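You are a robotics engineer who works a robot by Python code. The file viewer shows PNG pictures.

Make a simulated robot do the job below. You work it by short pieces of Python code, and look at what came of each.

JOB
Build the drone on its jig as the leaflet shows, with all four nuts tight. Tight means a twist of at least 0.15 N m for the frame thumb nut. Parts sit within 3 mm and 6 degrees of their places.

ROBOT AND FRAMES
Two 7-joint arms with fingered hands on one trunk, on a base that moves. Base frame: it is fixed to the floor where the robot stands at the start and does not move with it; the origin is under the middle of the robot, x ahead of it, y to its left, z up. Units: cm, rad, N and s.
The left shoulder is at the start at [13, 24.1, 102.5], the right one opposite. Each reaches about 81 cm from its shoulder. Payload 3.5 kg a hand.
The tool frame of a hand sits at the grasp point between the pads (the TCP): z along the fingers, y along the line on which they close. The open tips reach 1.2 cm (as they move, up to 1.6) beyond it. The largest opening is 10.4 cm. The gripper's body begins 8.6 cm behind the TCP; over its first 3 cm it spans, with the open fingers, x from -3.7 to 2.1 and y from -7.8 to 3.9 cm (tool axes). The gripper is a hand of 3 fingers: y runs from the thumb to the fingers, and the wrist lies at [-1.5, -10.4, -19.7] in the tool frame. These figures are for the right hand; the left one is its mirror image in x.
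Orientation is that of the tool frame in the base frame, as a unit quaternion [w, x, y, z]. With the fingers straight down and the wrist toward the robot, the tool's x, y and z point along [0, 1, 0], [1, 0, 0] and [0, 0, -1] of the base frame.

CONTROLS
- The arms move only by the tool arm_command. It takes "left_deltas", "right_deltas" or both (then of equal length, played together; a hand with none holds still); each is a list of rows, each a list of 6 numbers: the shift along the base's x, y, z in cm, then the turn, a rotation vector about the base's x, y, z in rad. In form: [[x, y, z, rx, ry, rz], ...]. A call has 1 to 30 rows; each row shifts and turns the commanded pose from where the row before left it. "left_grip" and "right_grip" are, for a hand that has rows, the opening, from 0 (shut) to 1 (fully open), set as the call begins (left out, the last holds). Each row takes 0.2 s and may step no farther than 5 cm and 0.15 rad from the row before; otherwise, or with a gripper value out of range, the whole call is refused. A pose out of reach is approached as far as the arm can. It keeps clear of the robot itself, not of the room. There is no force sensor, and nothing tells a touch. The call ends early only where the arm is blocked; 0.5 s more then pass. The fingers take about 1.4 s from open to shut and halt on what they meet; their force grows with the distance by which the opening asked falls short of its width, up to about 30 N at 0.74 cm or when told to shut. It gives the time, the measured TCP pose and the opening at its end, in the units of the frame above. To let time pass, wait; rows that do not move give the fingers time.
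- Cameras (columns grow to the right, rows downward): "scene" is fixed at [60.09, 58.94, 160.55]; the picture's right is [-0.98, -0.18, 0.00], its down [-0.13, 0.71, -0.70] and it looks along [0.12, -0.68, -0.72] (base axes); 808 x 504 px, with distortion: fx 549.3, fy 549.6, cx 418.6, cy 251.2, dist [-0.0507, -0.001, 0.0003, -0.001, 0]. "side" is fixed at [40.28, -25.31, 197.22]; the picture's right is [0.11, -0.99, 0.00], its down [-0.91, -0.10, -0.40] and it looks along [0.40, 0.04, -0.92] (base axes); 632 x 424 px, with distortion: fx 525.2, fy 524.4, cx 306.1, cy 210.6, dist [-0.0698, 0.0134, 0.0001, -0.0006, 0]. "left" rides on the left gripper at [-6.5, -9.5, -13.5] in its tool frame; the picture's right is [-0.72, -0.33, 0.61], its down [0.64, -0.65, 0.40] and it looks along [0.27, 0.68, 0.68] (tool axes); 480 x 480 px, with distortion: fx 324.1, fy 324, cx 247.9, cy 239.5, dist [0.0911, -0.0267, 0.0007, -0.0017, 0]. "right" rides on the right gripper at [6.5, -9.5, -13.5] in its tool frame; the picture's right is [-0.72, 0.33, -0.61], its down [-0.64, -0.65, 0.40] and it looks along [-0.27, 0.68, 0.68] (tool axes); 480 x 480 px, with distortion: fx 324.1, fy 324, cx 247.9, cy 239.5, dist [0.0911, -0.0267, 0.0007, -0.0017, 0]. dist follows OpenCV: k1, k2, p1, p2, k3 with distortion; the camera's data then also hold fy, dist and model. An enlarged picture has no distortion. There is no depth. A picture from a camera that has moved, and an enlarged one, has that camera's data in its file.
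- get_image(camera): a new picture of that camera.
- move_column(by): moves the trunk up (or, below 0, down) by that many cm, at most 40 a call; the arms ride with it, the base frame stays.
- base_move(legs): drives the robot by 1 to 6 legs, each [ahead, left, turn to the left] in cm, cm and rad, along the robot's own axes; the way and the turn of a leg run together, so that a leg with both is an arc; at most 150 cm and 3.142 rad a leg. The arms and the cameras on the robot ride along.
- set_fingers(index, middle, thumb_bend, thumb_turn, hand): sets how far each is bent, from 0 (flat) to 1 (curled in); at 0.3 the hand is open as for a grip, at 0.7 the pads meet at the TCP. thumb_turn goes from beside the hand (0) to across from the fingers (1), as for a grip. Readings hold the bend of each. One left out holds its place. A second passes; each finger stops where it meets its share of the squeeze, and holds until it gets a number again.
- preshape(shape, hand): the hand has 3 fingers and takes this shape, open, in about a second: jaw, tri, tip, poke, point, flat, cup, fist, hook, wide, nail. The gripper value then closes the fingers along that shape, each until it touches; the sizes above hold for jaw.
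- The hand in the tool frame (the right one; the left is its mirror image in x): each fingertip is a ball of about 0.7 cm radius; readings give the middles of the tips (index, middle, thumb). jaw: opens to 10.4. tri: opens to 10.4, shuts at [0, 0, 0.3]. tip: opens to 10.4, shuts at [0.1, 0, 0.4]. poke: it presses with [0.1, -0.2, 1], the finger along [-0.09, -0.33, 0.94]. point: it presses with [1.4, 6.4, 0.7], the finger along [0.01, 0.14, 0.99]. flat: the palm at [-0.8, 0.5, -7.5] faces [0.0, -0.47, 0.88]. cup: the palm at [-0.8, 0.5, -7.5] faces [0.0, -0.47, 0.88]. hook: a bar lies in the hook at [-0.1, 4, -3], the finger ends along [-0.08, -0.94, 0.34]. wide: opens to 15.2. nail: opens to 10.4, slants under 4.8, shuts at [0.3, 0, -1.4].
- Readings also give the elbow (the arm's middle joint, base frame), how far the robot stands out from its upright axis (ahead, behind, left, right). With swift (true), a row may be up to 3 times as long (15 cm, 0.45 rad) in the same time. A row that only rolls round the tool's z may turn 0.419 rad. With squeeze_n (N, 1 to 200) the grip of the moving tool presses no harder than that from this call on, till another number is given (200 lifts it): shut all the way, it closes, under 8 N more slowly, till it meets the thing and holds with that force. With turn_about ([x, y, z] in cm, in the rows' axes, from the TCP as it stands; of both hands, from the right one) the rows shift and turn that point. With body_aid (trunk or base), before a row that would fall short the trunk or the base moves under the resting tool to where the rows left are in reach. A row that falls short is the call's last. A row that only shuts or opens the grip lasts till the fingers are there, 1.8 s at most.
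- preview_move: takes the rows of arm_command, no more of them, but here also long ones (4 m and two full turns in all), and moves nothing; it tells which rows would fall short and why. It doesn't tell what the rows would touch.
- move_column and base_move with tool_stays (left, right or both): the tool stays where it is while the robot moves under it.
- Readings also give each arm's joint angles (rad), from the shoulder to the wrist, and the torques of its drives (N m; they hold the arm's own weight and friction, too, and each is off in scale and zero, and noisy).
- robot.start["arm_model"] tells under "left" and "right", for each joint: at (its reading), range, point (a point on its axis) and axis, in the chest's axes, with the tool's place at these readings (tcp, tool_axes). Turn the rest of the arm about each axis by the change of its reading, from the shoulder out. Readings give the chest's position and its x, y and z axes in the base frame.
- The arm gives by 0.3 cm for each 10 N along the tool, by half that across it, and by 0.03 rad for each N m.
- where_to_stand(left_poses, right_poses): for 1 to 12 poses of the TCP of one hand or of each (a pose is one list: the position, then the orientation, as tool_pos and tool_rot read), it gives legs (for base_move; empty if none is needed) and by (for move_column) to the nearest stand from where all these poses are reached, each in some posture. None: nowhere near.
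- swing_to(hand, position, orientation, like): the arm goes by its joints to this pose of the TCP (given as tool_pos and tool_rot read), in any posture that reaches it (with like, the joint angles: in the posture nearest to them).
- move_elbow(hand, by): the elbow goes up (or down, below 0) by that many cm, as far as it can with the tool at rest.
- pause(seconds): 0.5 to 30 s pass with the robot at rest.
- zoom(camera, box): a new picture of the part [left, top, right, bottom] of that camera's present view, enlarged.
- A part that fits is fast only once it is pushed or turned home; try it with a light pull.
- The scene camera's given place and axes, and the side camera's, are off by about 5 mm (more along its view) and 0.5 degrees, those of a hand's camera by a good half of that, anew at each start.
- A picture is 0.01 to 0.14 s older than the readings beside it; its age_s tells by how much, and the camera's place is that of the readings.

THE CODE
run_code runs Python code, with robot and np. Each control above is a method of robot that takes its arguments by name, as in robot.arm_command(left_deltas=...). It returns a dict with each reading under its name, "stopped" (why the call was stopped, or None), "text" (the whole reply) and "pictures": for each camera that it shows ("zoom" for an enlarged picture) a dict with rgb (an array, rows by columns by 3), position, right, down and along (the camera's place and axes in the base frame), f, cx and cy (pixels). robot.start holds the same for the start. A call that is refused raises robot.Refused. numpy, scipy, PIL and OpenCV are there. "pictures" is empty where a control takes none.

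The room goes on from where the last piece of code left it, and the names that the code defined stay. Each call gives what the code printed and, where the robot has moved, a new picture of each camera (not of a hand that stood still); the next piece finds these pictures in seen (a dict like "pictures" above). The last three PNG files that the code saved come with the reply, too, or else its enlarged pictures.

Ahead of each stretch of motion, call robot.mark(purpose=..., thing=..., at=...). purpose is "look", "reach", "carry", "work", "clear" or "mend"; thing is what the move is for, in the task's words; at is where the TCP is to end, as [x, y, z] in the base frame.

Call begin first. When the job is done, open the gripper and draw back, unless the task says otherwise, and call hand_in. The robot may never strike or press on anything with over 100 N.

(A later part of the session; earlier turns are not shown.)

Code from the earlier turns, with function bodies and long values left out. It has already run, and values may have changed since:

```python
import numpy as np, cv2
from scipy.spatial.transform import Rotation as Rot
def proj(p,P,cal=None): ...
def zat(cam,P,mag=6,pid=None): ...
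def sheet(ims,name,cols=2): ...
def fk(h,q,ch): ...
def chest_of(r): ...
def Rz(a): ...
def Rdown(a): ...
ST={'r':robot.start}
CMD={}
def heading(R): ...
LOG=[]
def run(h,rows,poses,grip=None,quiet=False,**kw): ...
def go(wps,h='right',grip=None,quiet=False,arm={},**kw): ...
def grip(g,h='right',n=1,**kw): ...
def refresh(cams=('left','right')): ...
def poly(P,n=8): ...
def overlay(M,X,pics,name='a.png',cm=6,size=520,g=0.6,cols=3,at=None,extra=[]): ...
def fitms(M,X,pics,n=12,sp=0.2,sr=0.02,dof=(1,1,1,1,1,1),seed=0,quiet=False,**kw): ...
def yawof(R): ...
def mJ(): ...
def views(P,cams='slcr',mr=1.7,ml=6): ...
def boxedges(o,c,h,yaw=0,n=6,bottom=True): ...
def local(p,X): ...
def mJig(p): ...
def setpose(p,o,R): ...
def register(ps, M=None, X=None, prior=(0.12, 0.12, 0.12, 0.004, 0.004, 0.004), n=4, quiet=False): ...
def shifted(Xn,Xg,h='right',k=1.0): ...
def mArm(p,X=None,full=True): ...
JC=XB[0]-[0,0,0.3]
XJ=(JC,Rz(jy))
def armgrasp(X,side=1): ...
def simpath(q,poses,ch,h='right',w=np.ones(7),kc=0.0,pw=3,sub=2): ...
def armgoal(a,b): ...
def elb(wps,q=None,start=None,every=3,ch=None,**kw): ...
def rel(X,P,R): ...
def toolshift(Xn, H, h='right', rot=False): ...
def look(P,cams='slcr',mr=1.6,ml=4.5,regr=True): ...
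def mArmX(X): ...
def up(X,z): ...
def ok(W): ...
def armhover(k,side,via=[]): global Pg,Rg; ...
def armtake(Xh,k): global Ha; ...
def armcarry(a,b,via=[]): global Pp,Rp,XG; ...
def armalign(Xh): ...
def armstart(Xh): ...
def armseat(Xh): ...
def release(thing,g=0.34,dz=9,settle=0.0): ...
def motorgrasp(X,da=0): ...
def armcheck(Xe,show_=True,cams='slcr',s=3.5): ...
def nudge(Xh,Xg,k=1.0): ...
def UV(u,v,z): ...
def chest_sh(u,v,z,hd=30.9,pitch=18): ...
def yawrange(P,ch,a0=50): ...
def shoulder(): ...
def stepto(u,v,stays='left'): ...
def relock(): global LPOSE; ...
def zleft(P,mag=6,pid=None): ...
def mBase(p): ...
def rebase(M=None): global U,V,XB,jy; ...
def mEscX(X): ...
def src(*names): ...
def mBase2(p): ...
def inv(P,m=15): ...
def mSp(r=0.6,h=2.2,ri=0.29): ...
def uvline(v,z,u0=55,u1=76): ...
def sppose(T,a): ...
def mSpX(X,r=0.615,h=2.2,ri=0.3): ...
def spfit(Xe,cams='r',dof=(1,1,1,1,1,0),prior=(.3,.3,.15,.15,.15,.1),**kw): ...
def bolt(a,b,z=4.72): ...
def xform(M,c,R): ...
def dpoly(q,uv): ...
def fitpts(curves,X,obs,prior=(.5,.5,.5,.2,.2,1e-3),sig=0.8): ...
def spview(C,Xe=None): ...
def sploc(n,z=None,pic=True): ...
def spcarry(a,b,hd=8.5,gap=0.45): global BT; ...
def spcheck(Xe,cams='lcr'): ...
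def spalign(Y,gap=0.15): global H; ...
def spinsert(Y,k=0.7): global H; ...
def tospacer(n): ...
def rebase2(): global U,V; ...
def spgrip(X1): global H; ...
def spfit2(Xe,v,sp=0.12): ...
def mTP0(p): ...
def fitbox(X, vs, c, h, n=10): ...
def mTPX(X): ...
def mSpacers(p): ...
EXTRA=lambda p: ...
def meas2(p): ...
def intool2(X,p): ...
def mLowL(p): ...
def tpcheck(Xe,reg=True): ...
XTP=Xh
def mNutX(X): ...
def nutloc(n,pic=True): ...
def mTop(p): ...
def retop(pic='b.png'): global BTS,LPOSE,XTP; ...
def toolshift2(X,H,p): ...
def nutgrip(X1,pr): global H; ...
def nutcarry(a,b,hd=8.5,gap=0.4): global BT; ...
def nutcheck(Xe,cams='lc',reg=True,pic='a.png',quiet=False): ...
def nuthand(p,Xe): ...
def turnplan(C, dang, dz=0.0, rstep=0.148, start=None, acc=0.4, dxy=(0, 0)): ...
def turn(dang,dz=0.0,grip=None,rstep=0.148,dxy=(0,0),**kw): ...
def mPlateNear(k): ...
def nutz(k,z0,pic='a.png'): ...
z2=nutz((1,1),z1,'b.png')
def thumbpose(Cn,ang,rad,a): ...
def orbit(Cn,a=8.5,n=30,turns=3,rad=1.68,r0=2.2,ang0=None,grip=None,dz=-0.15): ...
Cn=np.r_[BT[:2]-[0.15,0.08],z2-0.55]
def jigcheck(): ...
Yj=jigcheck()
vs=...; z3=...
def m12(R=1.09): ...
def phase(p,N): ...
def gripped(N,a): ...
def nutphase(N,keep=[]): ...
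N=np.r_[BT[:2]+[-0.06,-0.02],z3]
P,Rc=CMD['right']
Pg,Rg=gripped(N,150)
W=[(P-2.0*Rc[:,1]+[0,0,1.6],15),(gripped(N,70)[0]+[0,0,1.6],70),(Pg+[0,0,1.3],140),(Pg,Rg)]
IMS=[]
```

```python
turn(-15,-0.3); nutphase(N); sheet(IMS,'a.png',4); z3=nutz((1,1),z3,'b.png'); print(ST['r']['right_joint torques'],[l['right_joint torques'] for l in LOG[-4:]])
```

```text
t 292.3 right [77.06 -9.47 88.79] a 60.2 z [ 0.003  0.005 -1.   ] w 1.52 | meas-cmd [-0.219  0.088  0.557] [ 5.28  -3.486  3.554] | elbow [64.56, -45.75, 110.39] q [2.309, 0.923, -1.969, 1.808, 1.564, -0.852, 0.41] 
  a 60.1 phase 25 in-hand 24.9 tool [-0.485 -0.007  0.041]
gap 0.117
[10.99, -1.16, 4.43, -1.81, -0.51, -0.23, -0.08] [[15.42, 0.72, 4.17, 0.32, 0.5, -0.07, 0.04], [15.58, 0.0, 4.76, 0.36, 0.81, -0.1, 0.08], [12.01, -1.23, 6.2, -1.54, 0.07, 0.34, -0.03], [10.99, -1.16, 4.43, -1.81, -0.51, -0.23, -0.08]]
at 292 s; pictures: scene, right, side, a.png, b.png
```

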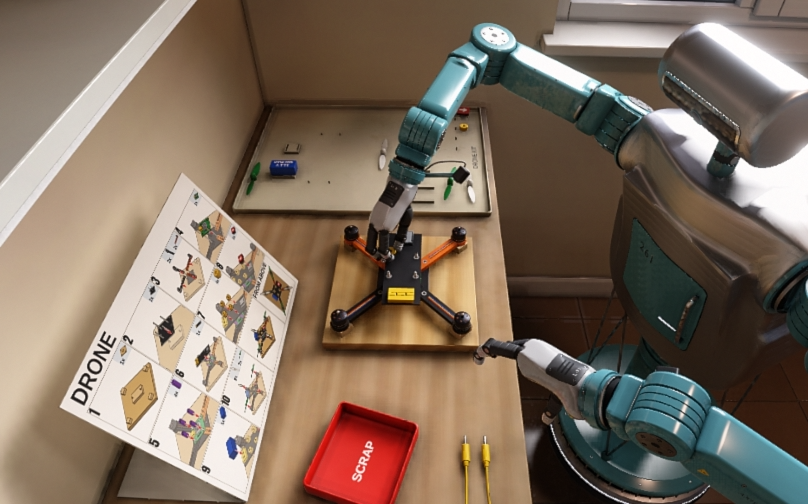

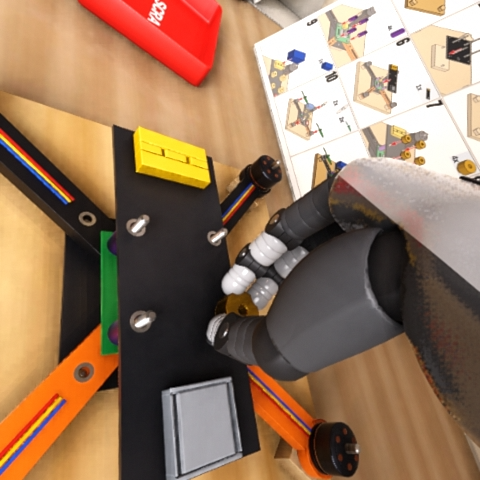

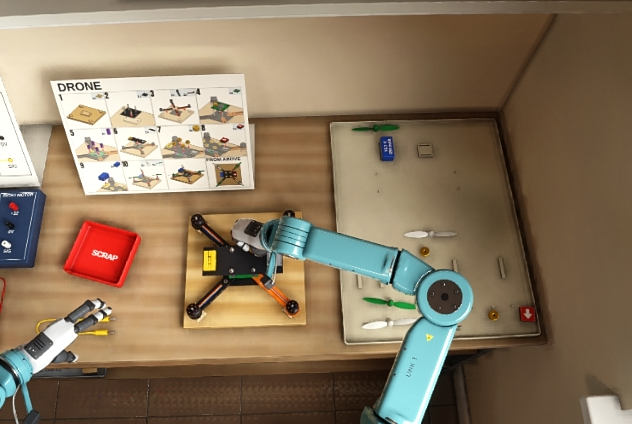

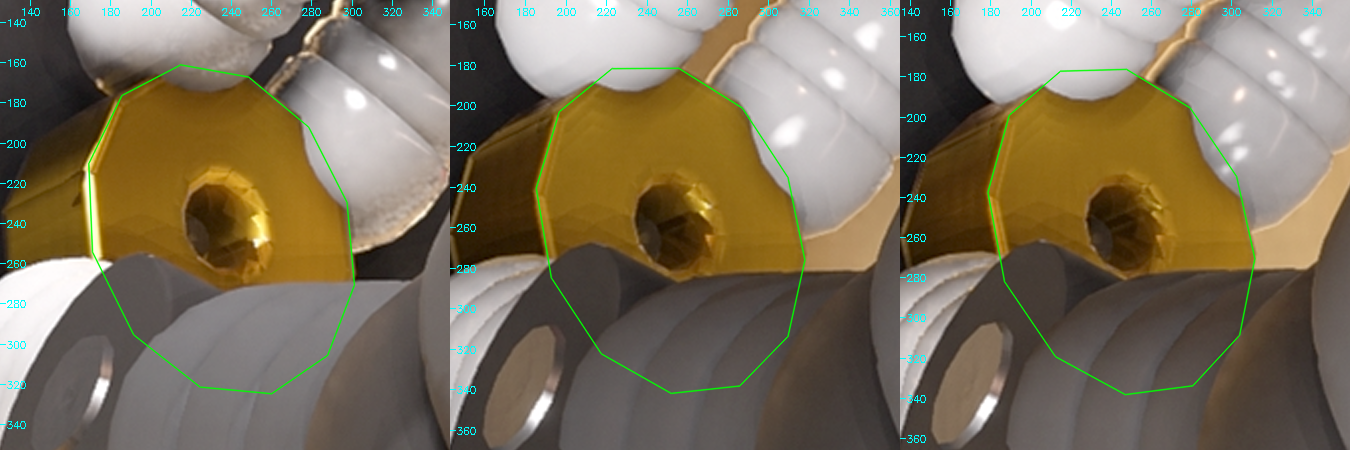

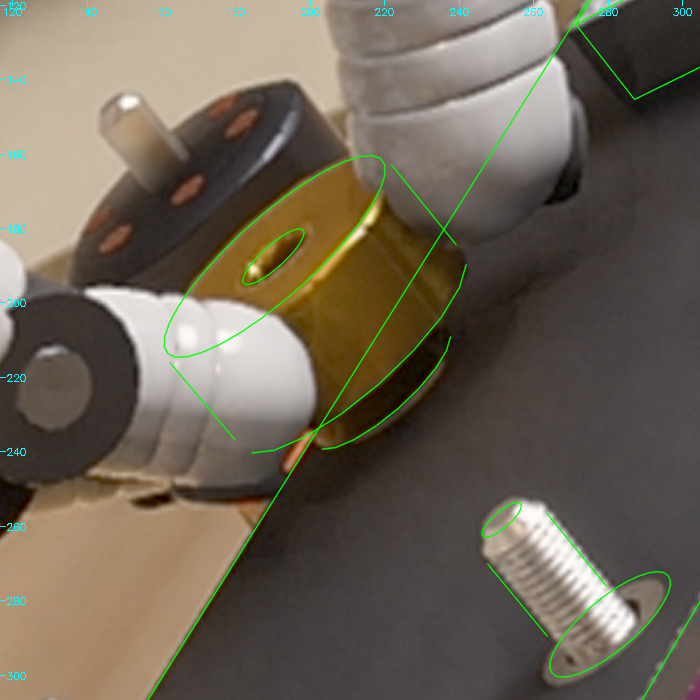

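```python
turn(-130,0.0); nutphase(N); sheet(IMS,'a.png',4); z3=nutz((1,1),z3,'b.png'); print(ST['r']['right_joint torques'])
refresh(); print(meas2(zat('right',N,2))[0]-CMD['right'][0],ST['r']['chest position'] if 'chest position' in ST['r'] else [k for k in ST['r'] if 'chest' in k])
```

```text
t 296.1 right [77.89 -9.48 88.76] a -70.1 z [ 0.011 -0.004 -1.   ] w 1.43 | meas-cmd [ 0.234 -0.071  0.527] [ -4.172 -10.889  -1.343] | elbow [63.69, -26.31, 112.43] q [2.227, 0.26, -2.039, 1.197, 1.667, -1.916, 2.541] 
  a -70.1 phase 27 in-hand 7.1 tool [-0.352 -0.183 -0.143]
gap 0.051
[12.28, -0.44, 4.03, 0.21, 1.4, -0.98, -0.29]
[ 0.213 -0.133  0.302] [22.76, -16.66, 104.06]
at 296 s; pictures: scene, right, side, a.png, b.png
```

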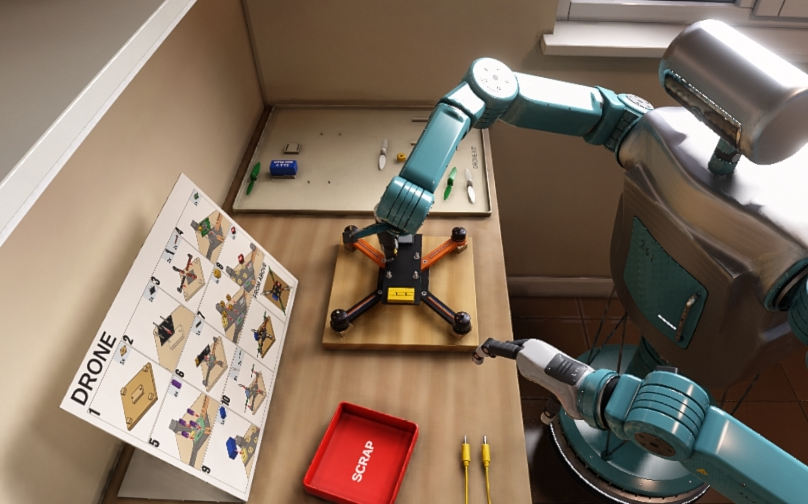

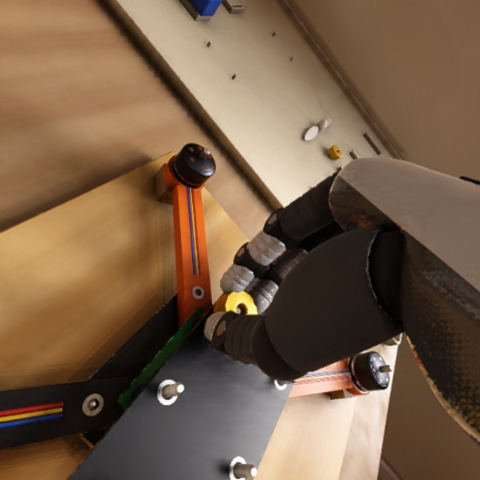

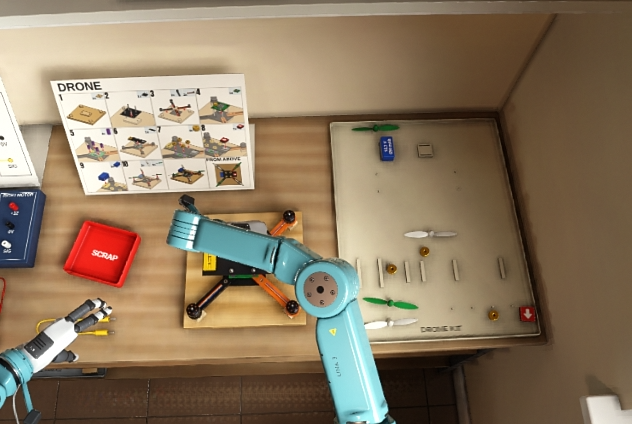

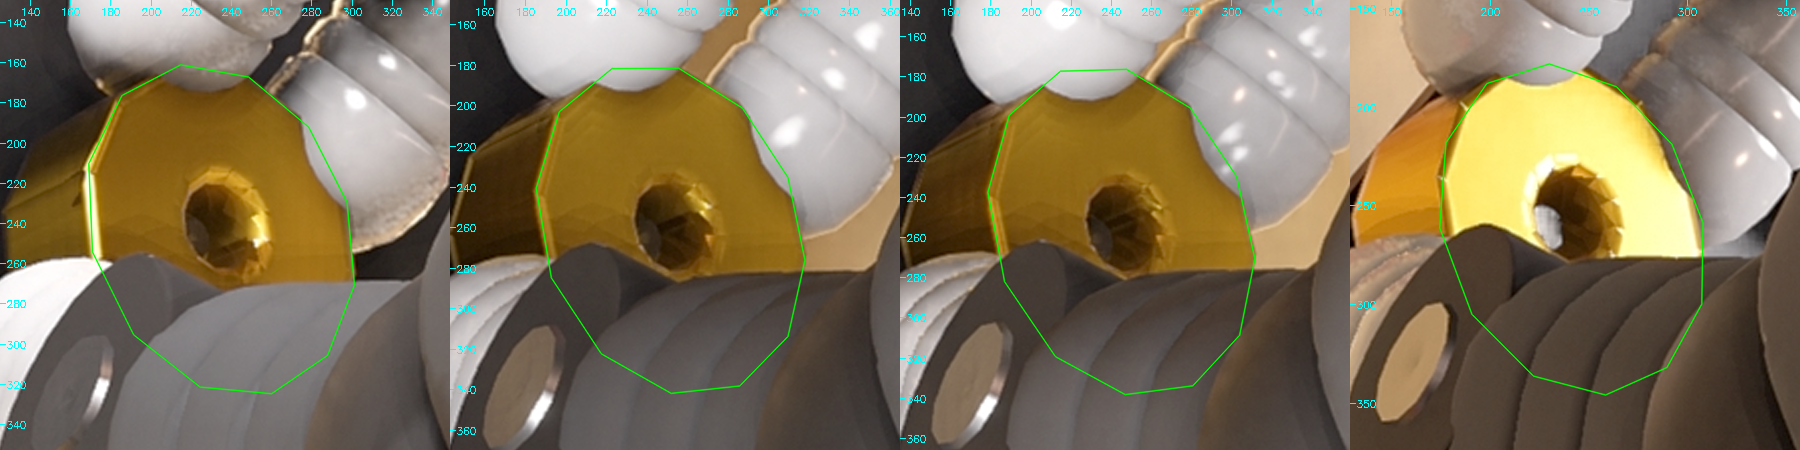

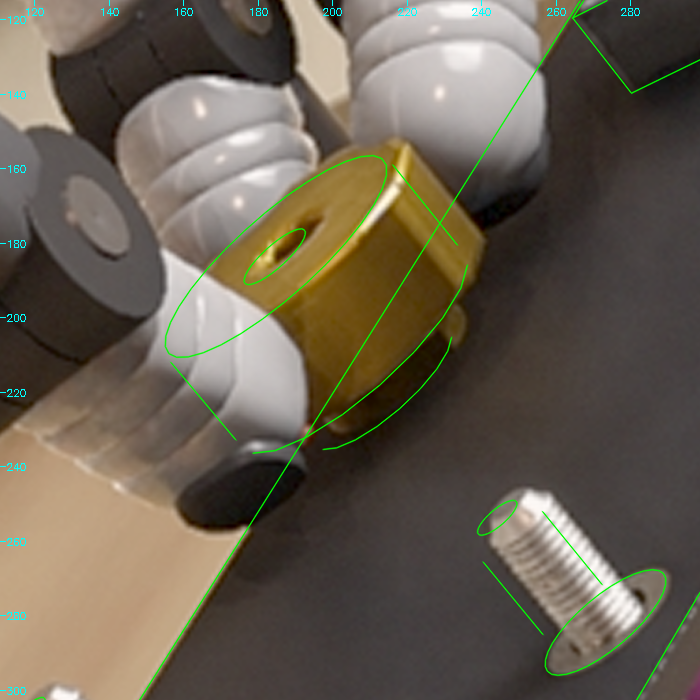

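```python
tq0=ST['r']['right_joint torques']
grip(0.27); refresh(); pr=zat('right',N,3); print(meas2(pr)[0]-CMD['right'][0],tq0,ST['r']['right_joint torques'])
X=fitms(mNutX((N,np.eye(3))),(np.r_[N[:2],z3+0.08],np.eye(3)),[pr],dof=(1,1,0,0,0,0),n=10,sp=0.15); print(intool2(X,pr)[0])
z3=nutz((1,1),z3,'b.png')
IMS=[]; nutphase(np.r_[N[:2],z3+0.08]); sheet(IMS,'a.png')
```

```text
t 297.4 right [77.52 -9.5  88.48] a -69.5 z [ 0.001 -0.004 -1.   ] w 3.01 | meas-cmd [-0.136 -0.091  0.247] [-3.939 -0.695  8.852] | elbow [63.89, -26.49, 112.16] q [2.225, 0.262, -2.037, 1.206, 1.674, -1.915, 2.543] 
  tips [[0.57, 2.2, 0.26], [-1.13, 2.04, 0.39], [0.21, -2.19, 0.27]] [0.59, 0.59, 0.58, 1.0]
[-0.014 -0.133  0.236] [12.28, -0.44, 4.03, 0.21, 1.4, -0.98, -0.29] [14.89, 0.76, 4.07, -2.35, -0.31, -0.39, -0.03]
fit [77.686 -9.638 88.68 ] yaw 0.00 z [0. 0. 1.] inl [(46, 58)] sd [0.008 0.01 ]
[ 0.008  0.105 -0.211]
gap 0.060
  a -69.7 phase 14 in-hand 23.7 tool [-0.013  0.103 -0.221]
at 297 s; pictures: scene, right, side, b.png, a.png
```

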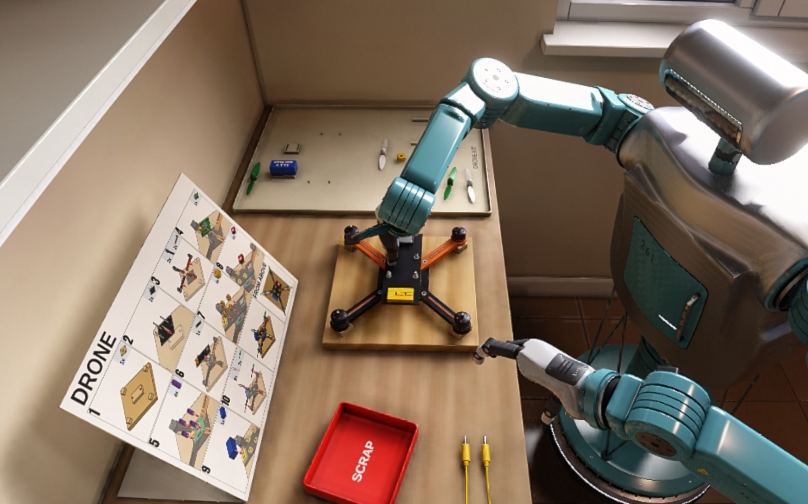

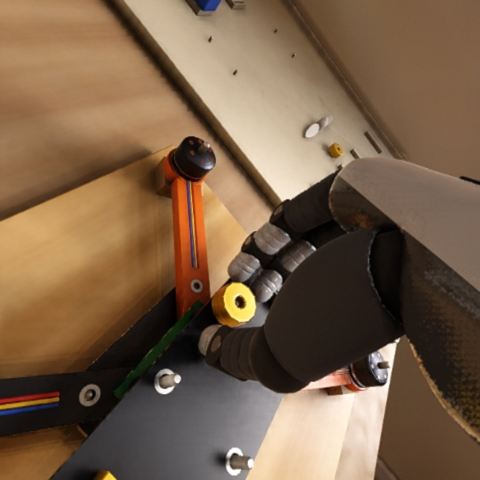

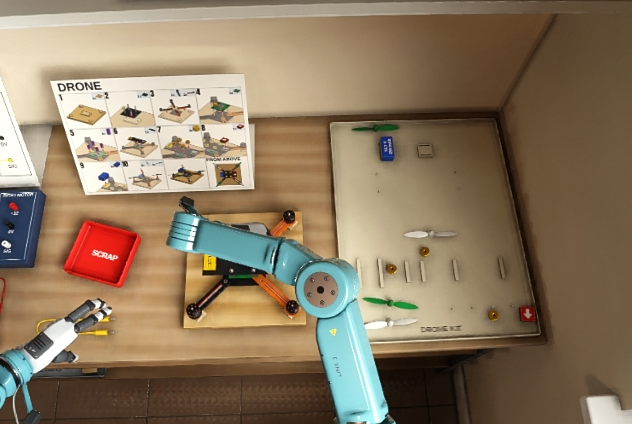

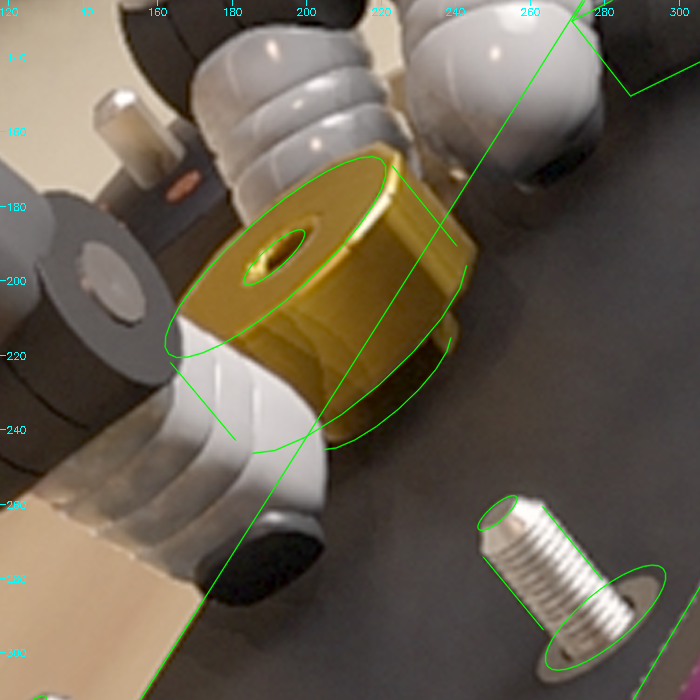

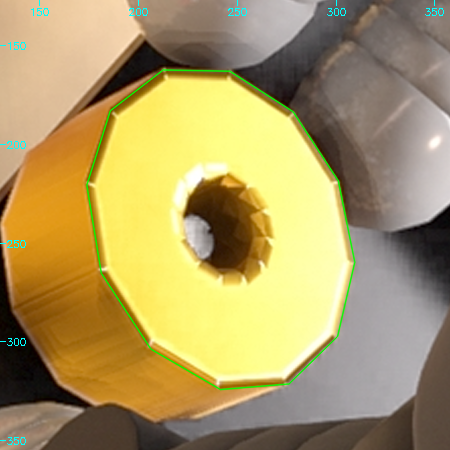

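```python
SG=np.array([0.25,0.25,0.2,0.2,0.08,0.08,0.04])
def wrench(dt,N,full=False):
    p,R,pts,axs=fk('right',np.array(ST['r']['right_joint angles']),chest_of(ST['r']))
    Jm=np.array([np.r_[np.cross(a,(N-[0,0,0.5]-q)/100),a] for q,a in zip(pts,axs)])
    pr_=np.array([30,30,30,.05,.05,1.]); A=Jm/SG[:,None]; C=np.linalg.inv(A.T@A+np.diag(1/pr_**2)); w=C@A.T@(np.array(dt)/SG)
    print('force by hand',w[:3].round(1),'moment',w[3:].round(3),'sd Mz %.3f'%np.sqrt(C[5,5]),'res',(Jm@w-dt).round(2)); return w
wrench(np.array(tq0)-ST['r']['right_joint torques'],N)
wrench(np.array([15.27, 0.13, 4.65, -2.18, -0.25, -0.31, 0.05])-ST['r']['right_joint torques'],N)
wrench(np.array([14.3, 0.24, 4.35, -1.25, 0.24, -0.48, -0.04])-ST['r']['right_joint torques'],N)
```

```text
force by hand [-7.9 -1.8 -3.2] moment [-0.012 -0.048 -0.012] sd Mz 0.056 res [-0.09  0.03  0.04 -0.61  0.07  0.   -0.03]
force by hand [-0.7  1.3  0.9] moment [-0.014 -0.023 -0.092] sd Mz 0.056 res [ 0.09  0.13 -0.06 -0.17  0.05  0.03 -0.01]
force by hand [-2.7  0.2 -0.7] moment [-0.004 -0.035 -0.069] sd Mz 0.056 res [-0.06 -0.09 -0.03 -0.51  0.05 -0.   -0.02]
at 297 s; pictures: none, as the robot has not moved
```

```python
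HC=np.array([-0.12,0.08,0])
def recentre(C): P,Rc=CMD['right']; return (C-(P+Rc@HC))[:2]
CC=np.r_[N[:2]+[-0.03,0.03],0]
def back(a,dz=0.0):
    d=a-heading(CMD['right'][1]); d=d%360 if d<-1 else d
    turn(d,dz,rstep=0.26,swift=True,dxy=recentre(CC))
back(150,-0.03); IMS=[]; Nh=np.r_[N[:2],z3+0.08]; ph0,_=nutphase(Nh); tqf=ST['r']['right_joint torques']
grip(0.095,squeeze_n=24); nutphase(Nh)
turn(-90,-0.02); nutphase(Nh); z3=nutz((1,1),z3,'b.png'); print(ST['r']['right_joint torques']); sheet(IMS,'a.png',4)
```

```text
t 301.1 right [77.52 -9.76 88.51] a 150.4 z [-0.006 -0.001 -1.   ] w 3.03 | meas-cmd [-0.138 -0.047  0.307] [-1.268  6.198  7.223] | elbow [66.52, -32.28, 106.44] q [1.976, 0.49, -1.621, 0.785, 2.283, -1.758, -1.709] 
  a 150.2 phase 13 in-hand 12.8 tool [ 0.011 -0.116 -0.373]
t 302.4 right [77.59 -9.83 88.53] a 150.3 z [-0.006 -0.001 -1.   ] w 1.48 | meas-cmd [-0.068 -0.117  0.327] [-1.268  6.195  4.489] | elbow [66.85, -32.17, 106.47] q [1.977, 0.487, -1.623, 0.78, 2.281, -1.759, -1.707] 
  tips [[0.6, 1.35, 0.44], [-1.12, 1.32, 0.35], [-0.03, -1.35, 0.2]] [0.64, 0.66, 0.64, 1.0]
  a 150.2 phase 13 in-hand 12.8 tool [-0.027 -0.075 -0.364]
t 305.5 right [77.47 -9.62 88.49] a 60.2 z [-0.002  0.001 -1.   ] w 1.62 | meas-cmd [-0.034 -0.041  0.307] [0.518 1.933 3.554] | elbow [64.57, -45.48, 111.43] q [2.347, 0.904, -2.04, 1.791, 1.599, -0.813, 0.394] 
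  a 60.1 phase 15 in-hand 14.9 tool [-0.011 -0.028 -0.311]
gap 0.051
[12.96, -2.22, 6.38, -2.5, -0.53, 0.71, -0.01]
at 306 s; pictures: scene, right, side, b.png, a.png
```

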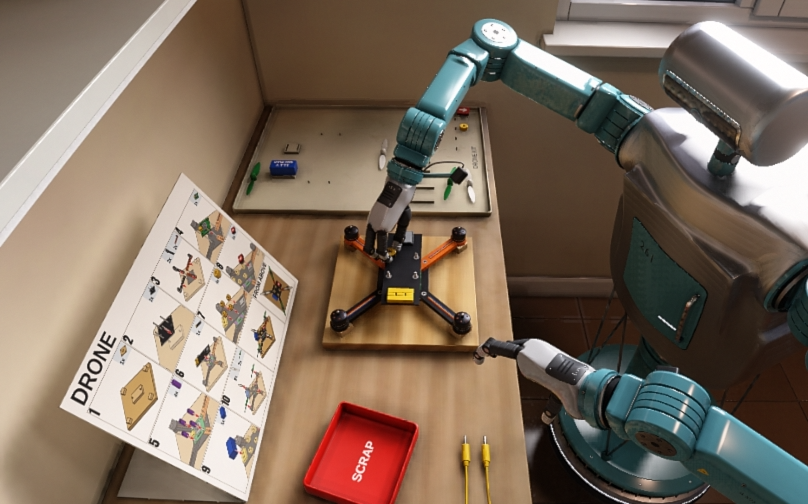

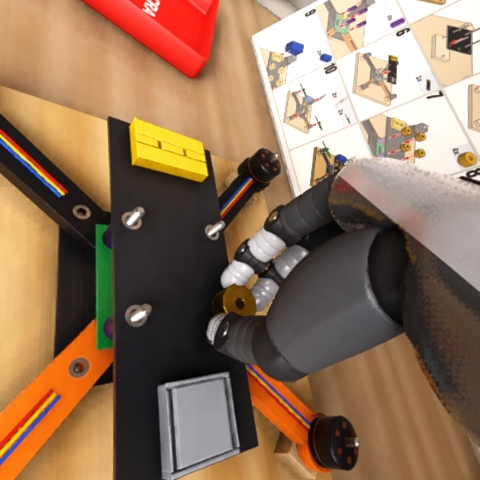

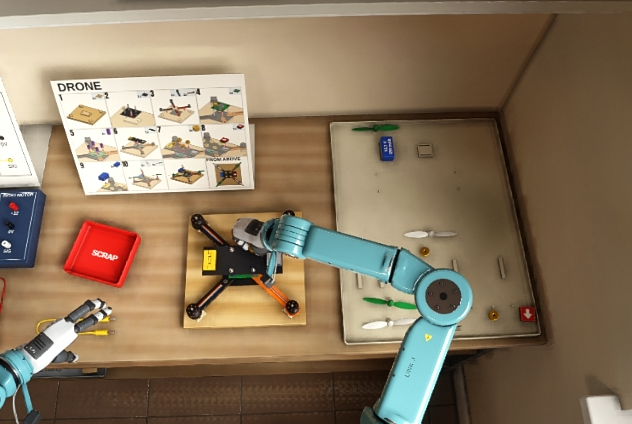

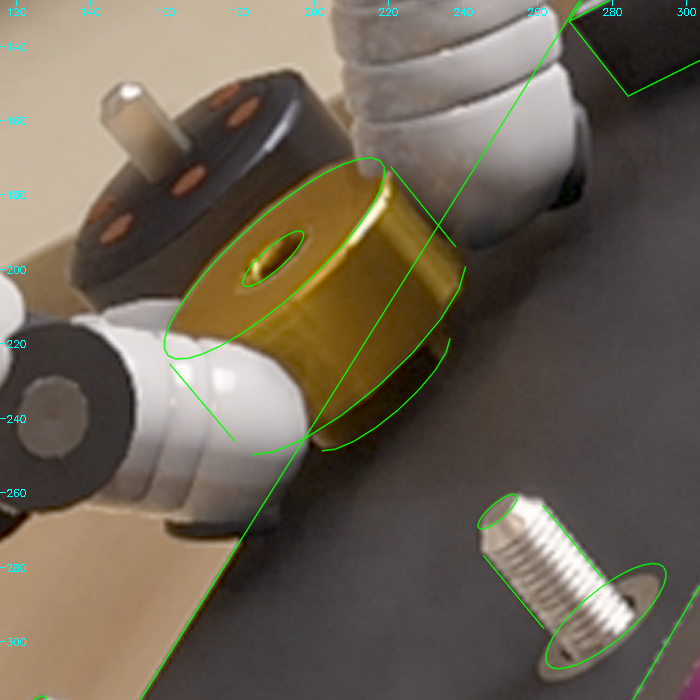

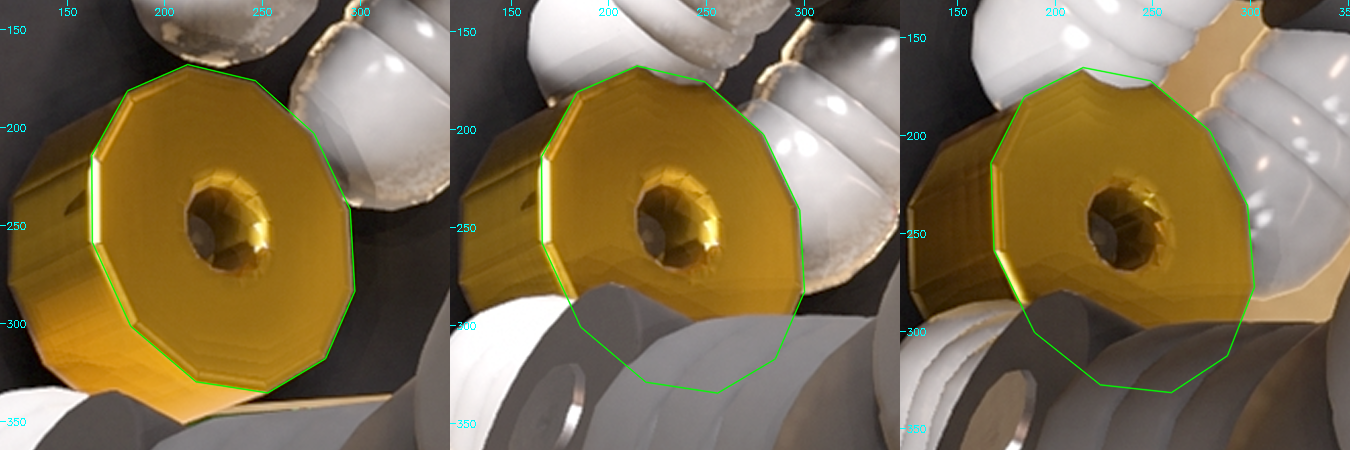

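```python
turn(-75,-0.02); nutphase(Nh); z3=nutz((1,1),z3,'b.png'); print(ST['r']['right_joint torques'],ST['r']['right_fingertips']); sheet(IMS,'a.png',4)
```

```text
t 308.8 right [77.58 -9.36 88.65] a -15.0 z [-0.002 -0.001 -1.   ] w 1.47 | meas-cmd [-0.022  0.073  0.487] [-1.218  1.587  0.809] | elbow [64.47, -35.21, 115.8] q [2.398, 0.524, -2.117, 1.747, 1.367, -1.471, 1.96] 
  a -15.0 phase 28 in-hand 13.0 tool [-0.116 -0.044 -0.233]
gap 0.026
[14.28, -0.6, 5.54, -3.62, -1.15, -0.2, 0.08] [[0.63, 1.38, 0.5], [-1.06, 1.42, 0.38], [-0.02, -1.51, 0.18]]
at 309 s; pictures: scene, right, side, b.png, a.png
```

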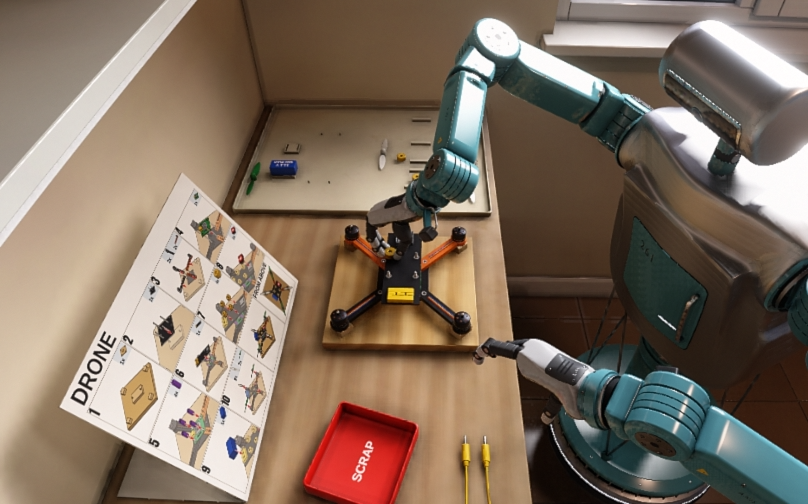

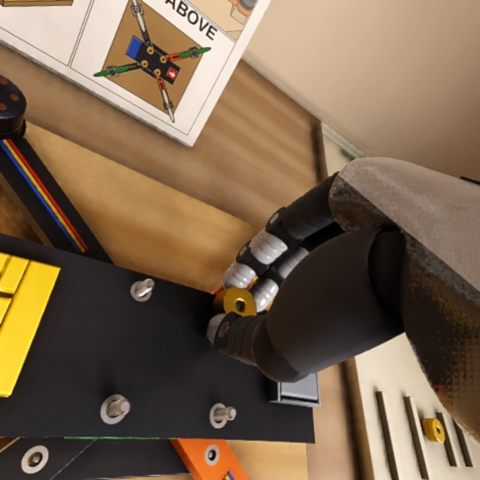

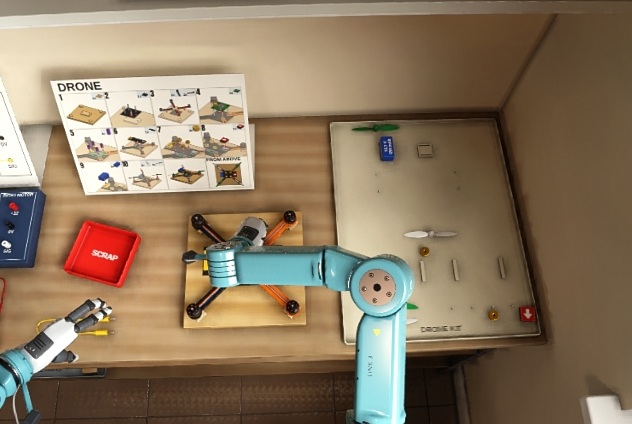

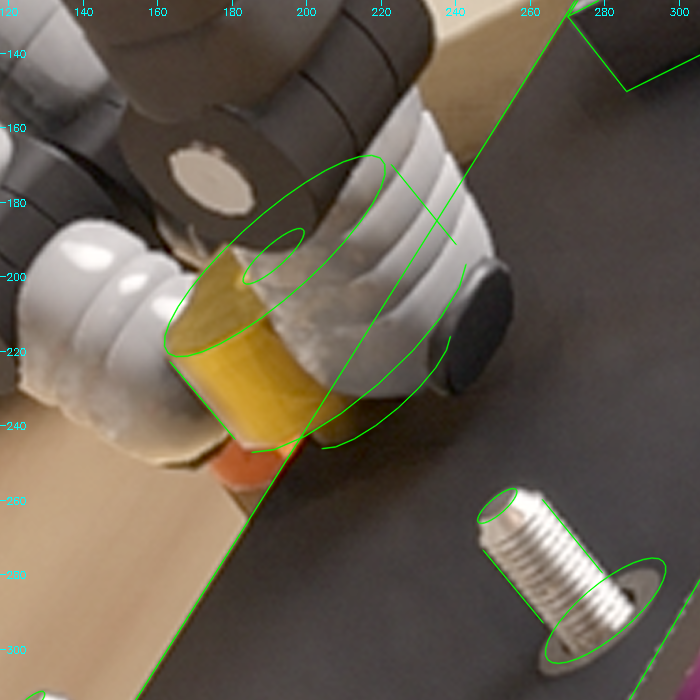

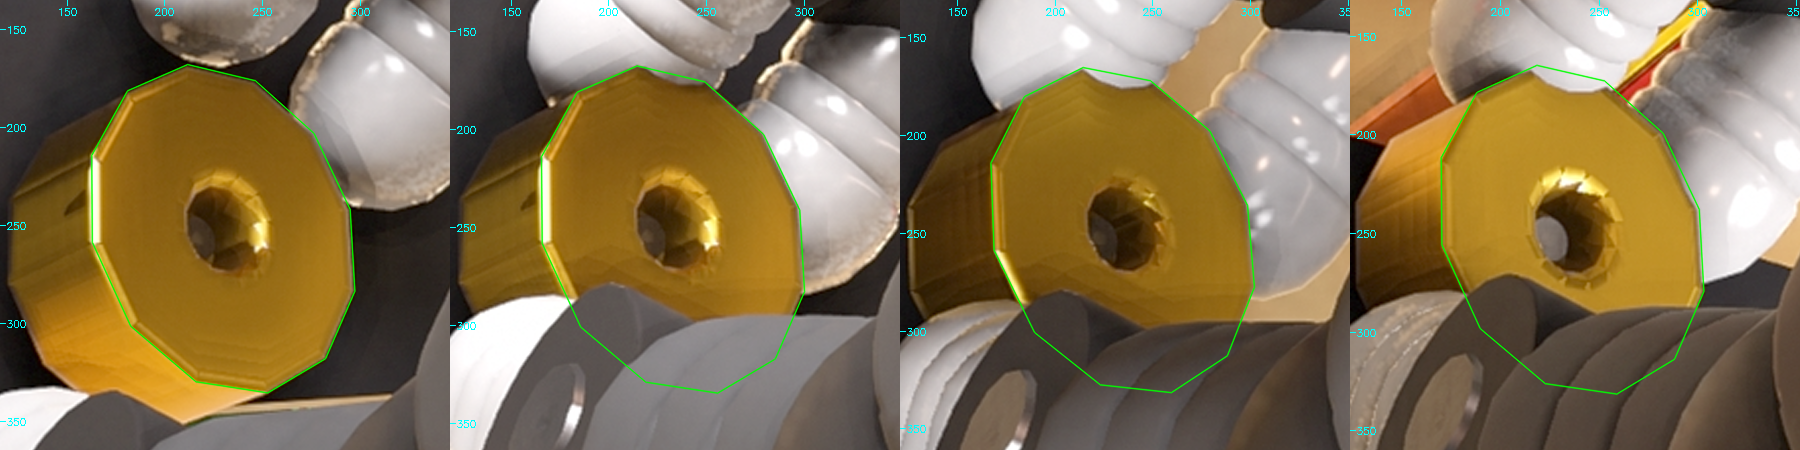

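```python
IMS=IMS[-1:]
turn(-55,-0.05); nutphase(Nh); z3=nutz((1,1),z3,'b.png'); tq0=ST['r']['right_joint torques']; print(tq0,ST['r']['right_fingertips']); sheet(IMS,'a.png',4)
wrench(np.array(tq0)-[14.89, 0.76, 4.07, -2.35, -0.31, -0.39, -0.03],N)
```

```text
t 311.3 right [77.79 -9.49 88.63] a -69.5 z [-0.002 -0.    -1.   ] w 1.62 | meas-cmd [ 0.056 -0.037  0.517] [-0.347  1.97   8.852] | elbow [63.5, -25.82, 113.33] q [2.26, 0.241, -2.105, 1.194, 1.73, -1.873, 2.522] 
  a -69.6 phase 2 in-hand 11.6 tool [-0.161  0.004 -0.23 ]
gap 0.021
[15.42, 0.75, 4.11, -2.04, -0.18, -0.34, -0.01] [[0.58, 1.47, 0.37], [-1.02, 1.44, 0.29], [0.01, -1.44, 0.14]]
force by hand [-0.5  0.3  0.5] moment [ 0.015 -0.003 -0.03 ] sd Mz 0.055 res [-0.32 -0.18  0.2  -0.28 -0.03 -0.05 -0.01]
at 311 s; pictures: scene, right, side, b.png, a.png
```

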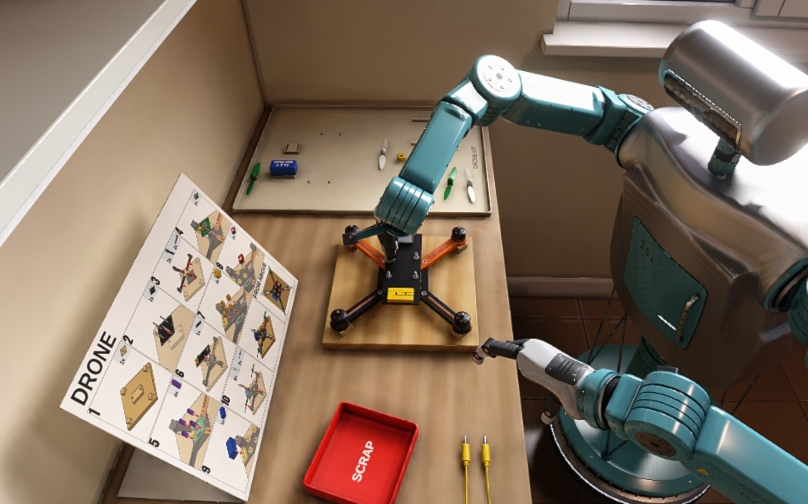

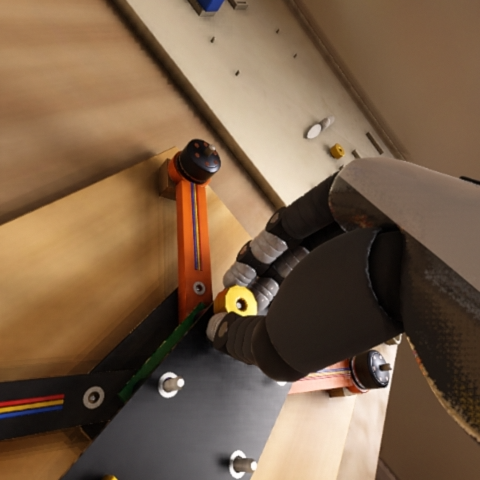

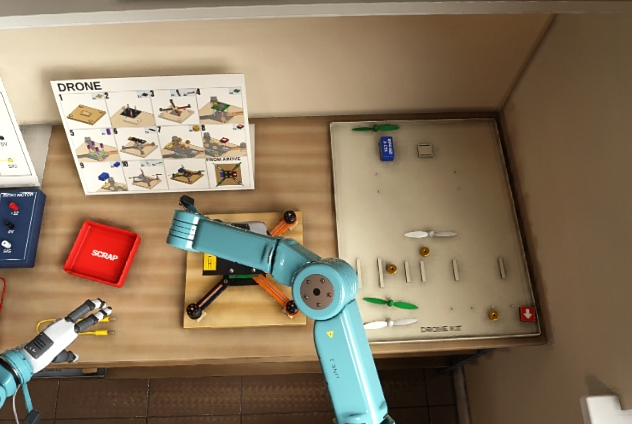

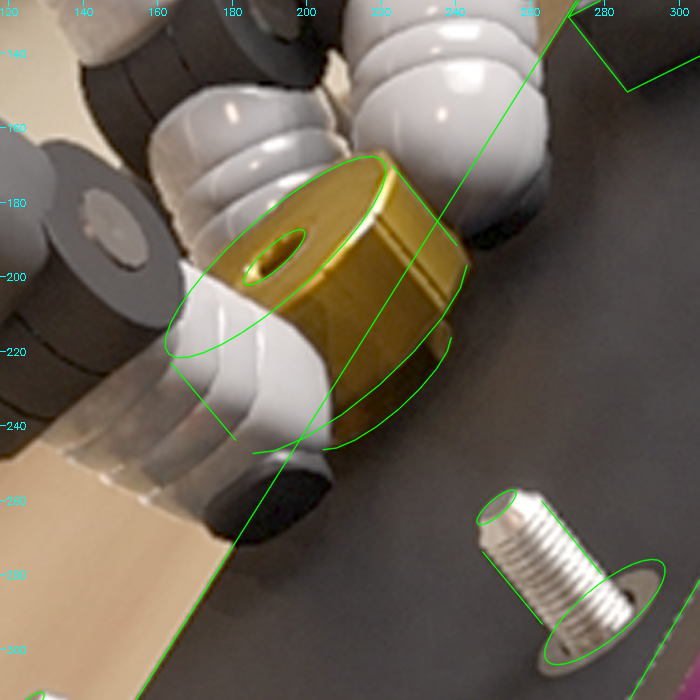

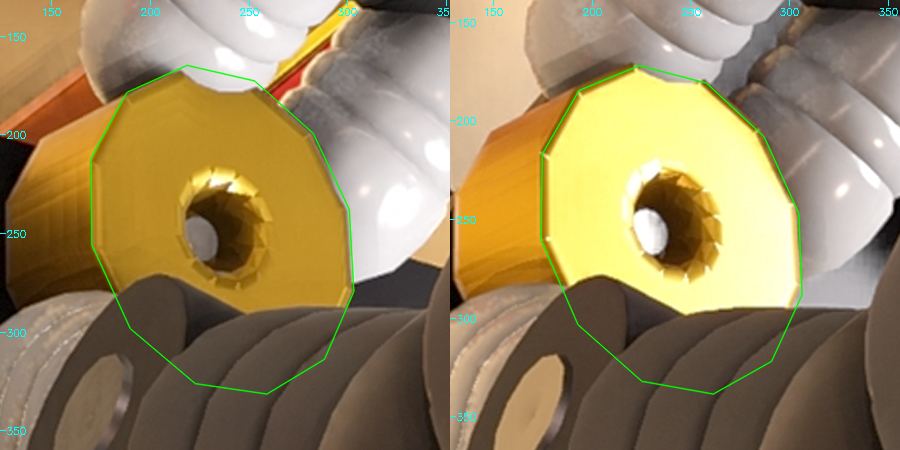

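```python
def regrip(a=150,dz=0.0,g=0.095,sq=24):
    global IMS
    grip(0.27); back(a,dz); IMS=[]; nutphase(Nh); grip(g,squeeze_n=sq)
Nh=np.r_[N[:2],z3+0.08]
regrip(150,0.03)
turn(-105,-0.02); nutphase(Nh); z3=nutz((1,1),z3,'b.png'); print(ST['r']['right_joint torques'],ST['r']['right_fingertips']); sheet(IMS,'a.png',4)
```

```text
t 312.6 right [77.77 -9.49 88.63] a -69.5 z [-0.004  0.001 -1.   ] w 2.81 | meas-cmd [ 0.036 -0.037  0.517] [1.275 4.287 8.852] | elbow [63.5, -25.82, 113.33] q [2.26, 0.243, -2.105, 1.194, 1.73, -1.873, 2.522] 
  tips [[0.6, 1.98, 0.38], [-1.08, 2.1, 0.4], [0.01, -2.05, 0.21]] [0.6, 0.6, 0.59, 1.0]
t 316.6 right [77.52 -9.68 88.62] a 150.3 z [ 0.001  0.005 -1.   ] w 2.98 | meas-cmd [-0.138  0.033  0.477] [ 5.463 -1.464  4.489] | elbow [66.41, -32.41, 106.48] q [1.976, 0.496, -1.641, 0.798, 2.293, -1.738, -1.714] 
  a 150.3 phase 3 in-hand 2.7 tool [-0.091 -0.2   -0.249]
t 317.9 right [77.54 -9.69 88.58] a 150.2 z [ 0.001  0.003 -1.   ] w 1.77 | meas-cmd [-0.118  0.023  0.437] [ 2.733 -0.732  2.759] | elbow [66.41, -32.41, 106.48] q [1.976, 0.496, -1.641, 0.798, 2.293, -1.737, -1.712] 
  tips [[0.53, 1.41, 0.34], [-1.13, 1.28, 0.21], [0.01, -1.46, 0.18]] [0.65, 0.66, 0.63, 1.0]
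t 321.2 right [77.5  -9.51 88.58] a 45.2 z [ 0.001  0.008 -1.   ] w 1.4 | meas-cmd [-0.007  0.031  0.457] [ 8.153 -1.213  3.967] | elbow [63.83, -44.82, 113.61] q [2.428, 0.848, -2.149, 1.864, 1.393, -0.846, 0.857] 
  a 45.2 phase 24 in-hand 8.8 tool [-0.119 -0.123 -0.243]
gap -0.000
[12.38, -2.4, 5.67, -2.16, -0.48, 0.17, 0.0] [[0.61, 1.34, 0.27], [-1.11, 1.06, 0.43], [0.01, -1.46, 0.18]]
at 321 s; pictures: scene, right, side, b.png, a.png
```

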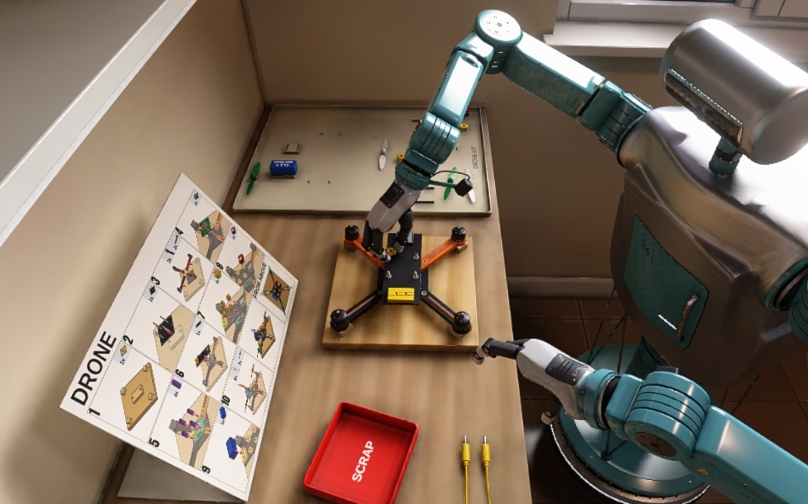

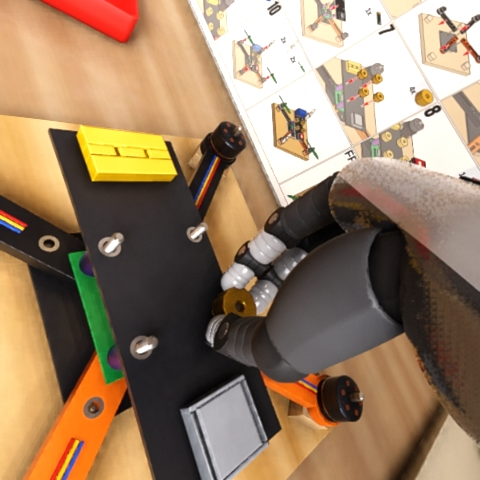

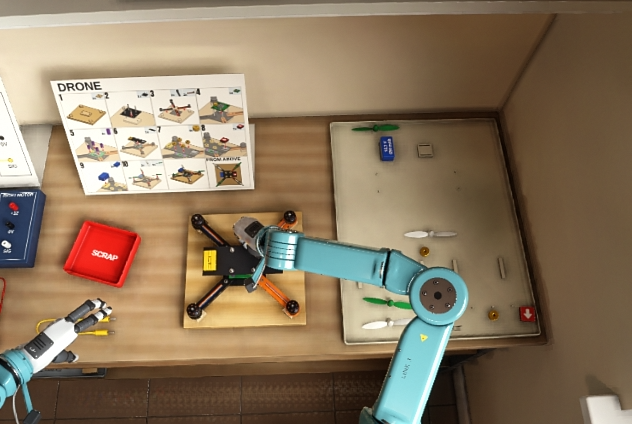

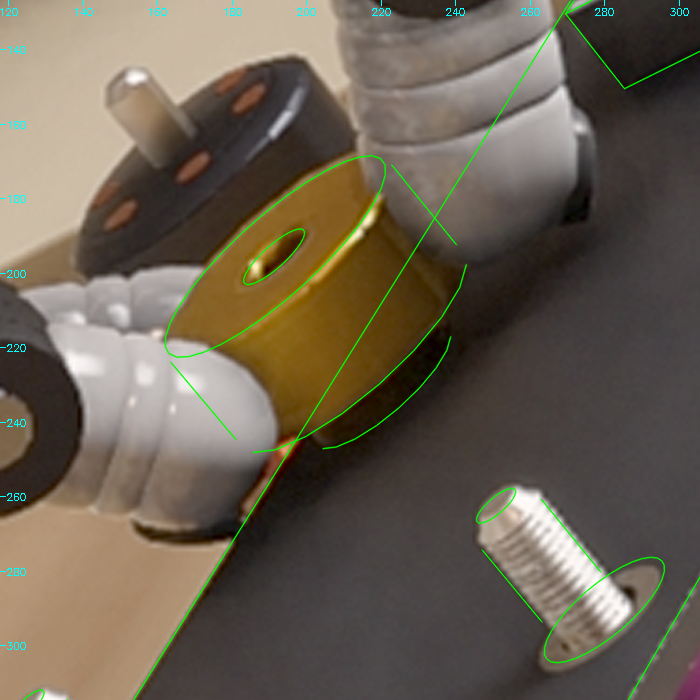

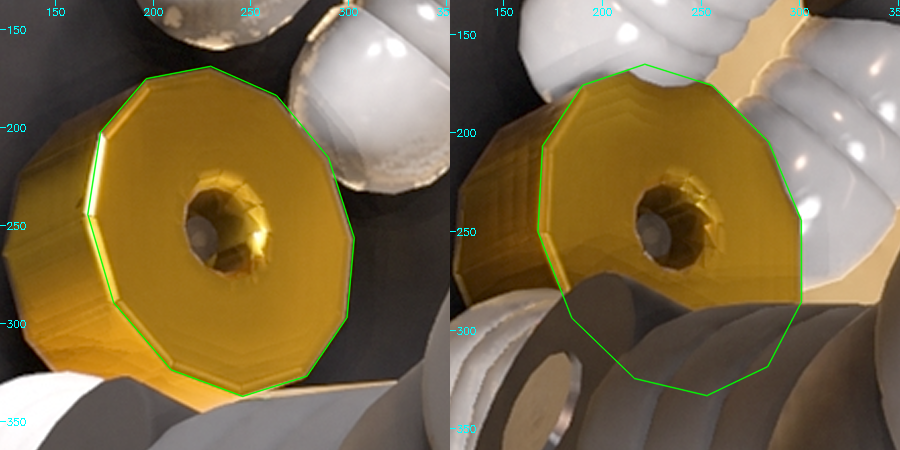

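```python
turn(-45,-0.02); nutphase(Nh); z3=nutz((1,1),z3,'b.png'); print(ST['r']['right_joint torques'],ST['r']['right_fingertips']); sheet(IMS,'a.png',4); jigcheck()
```

```text
t 322.9 right [77.59 -9.36 88.56] a 0.3 z [ 0.006  0.003 -1.   ] w 1.41 | meas-cmd [0.022 0.089 0.457] [ 2.829 -5.658  5.658] | elbow [64.09, -37.62, 116.29] q [2.45, 0.602, -2.171, 1.845, 1.299, -1.295, 1.773] 
  a 0.3 phase 11 in-hand 10.7 tool [-0.223  0.014 -0.105]
gap 0.002
[12.63, -1.52, 5.14, -2.07, -0.21, -0.06, 0.06] [[0.61, 1.34, 0.27], [-1.09, 1.26, 0.35], [0.01, -1.46, 0.18]]
jig [-0.236 -0.103  0.   ] -0.06
at 323 s; pictures: scene, right, side, b.png, a.png
```

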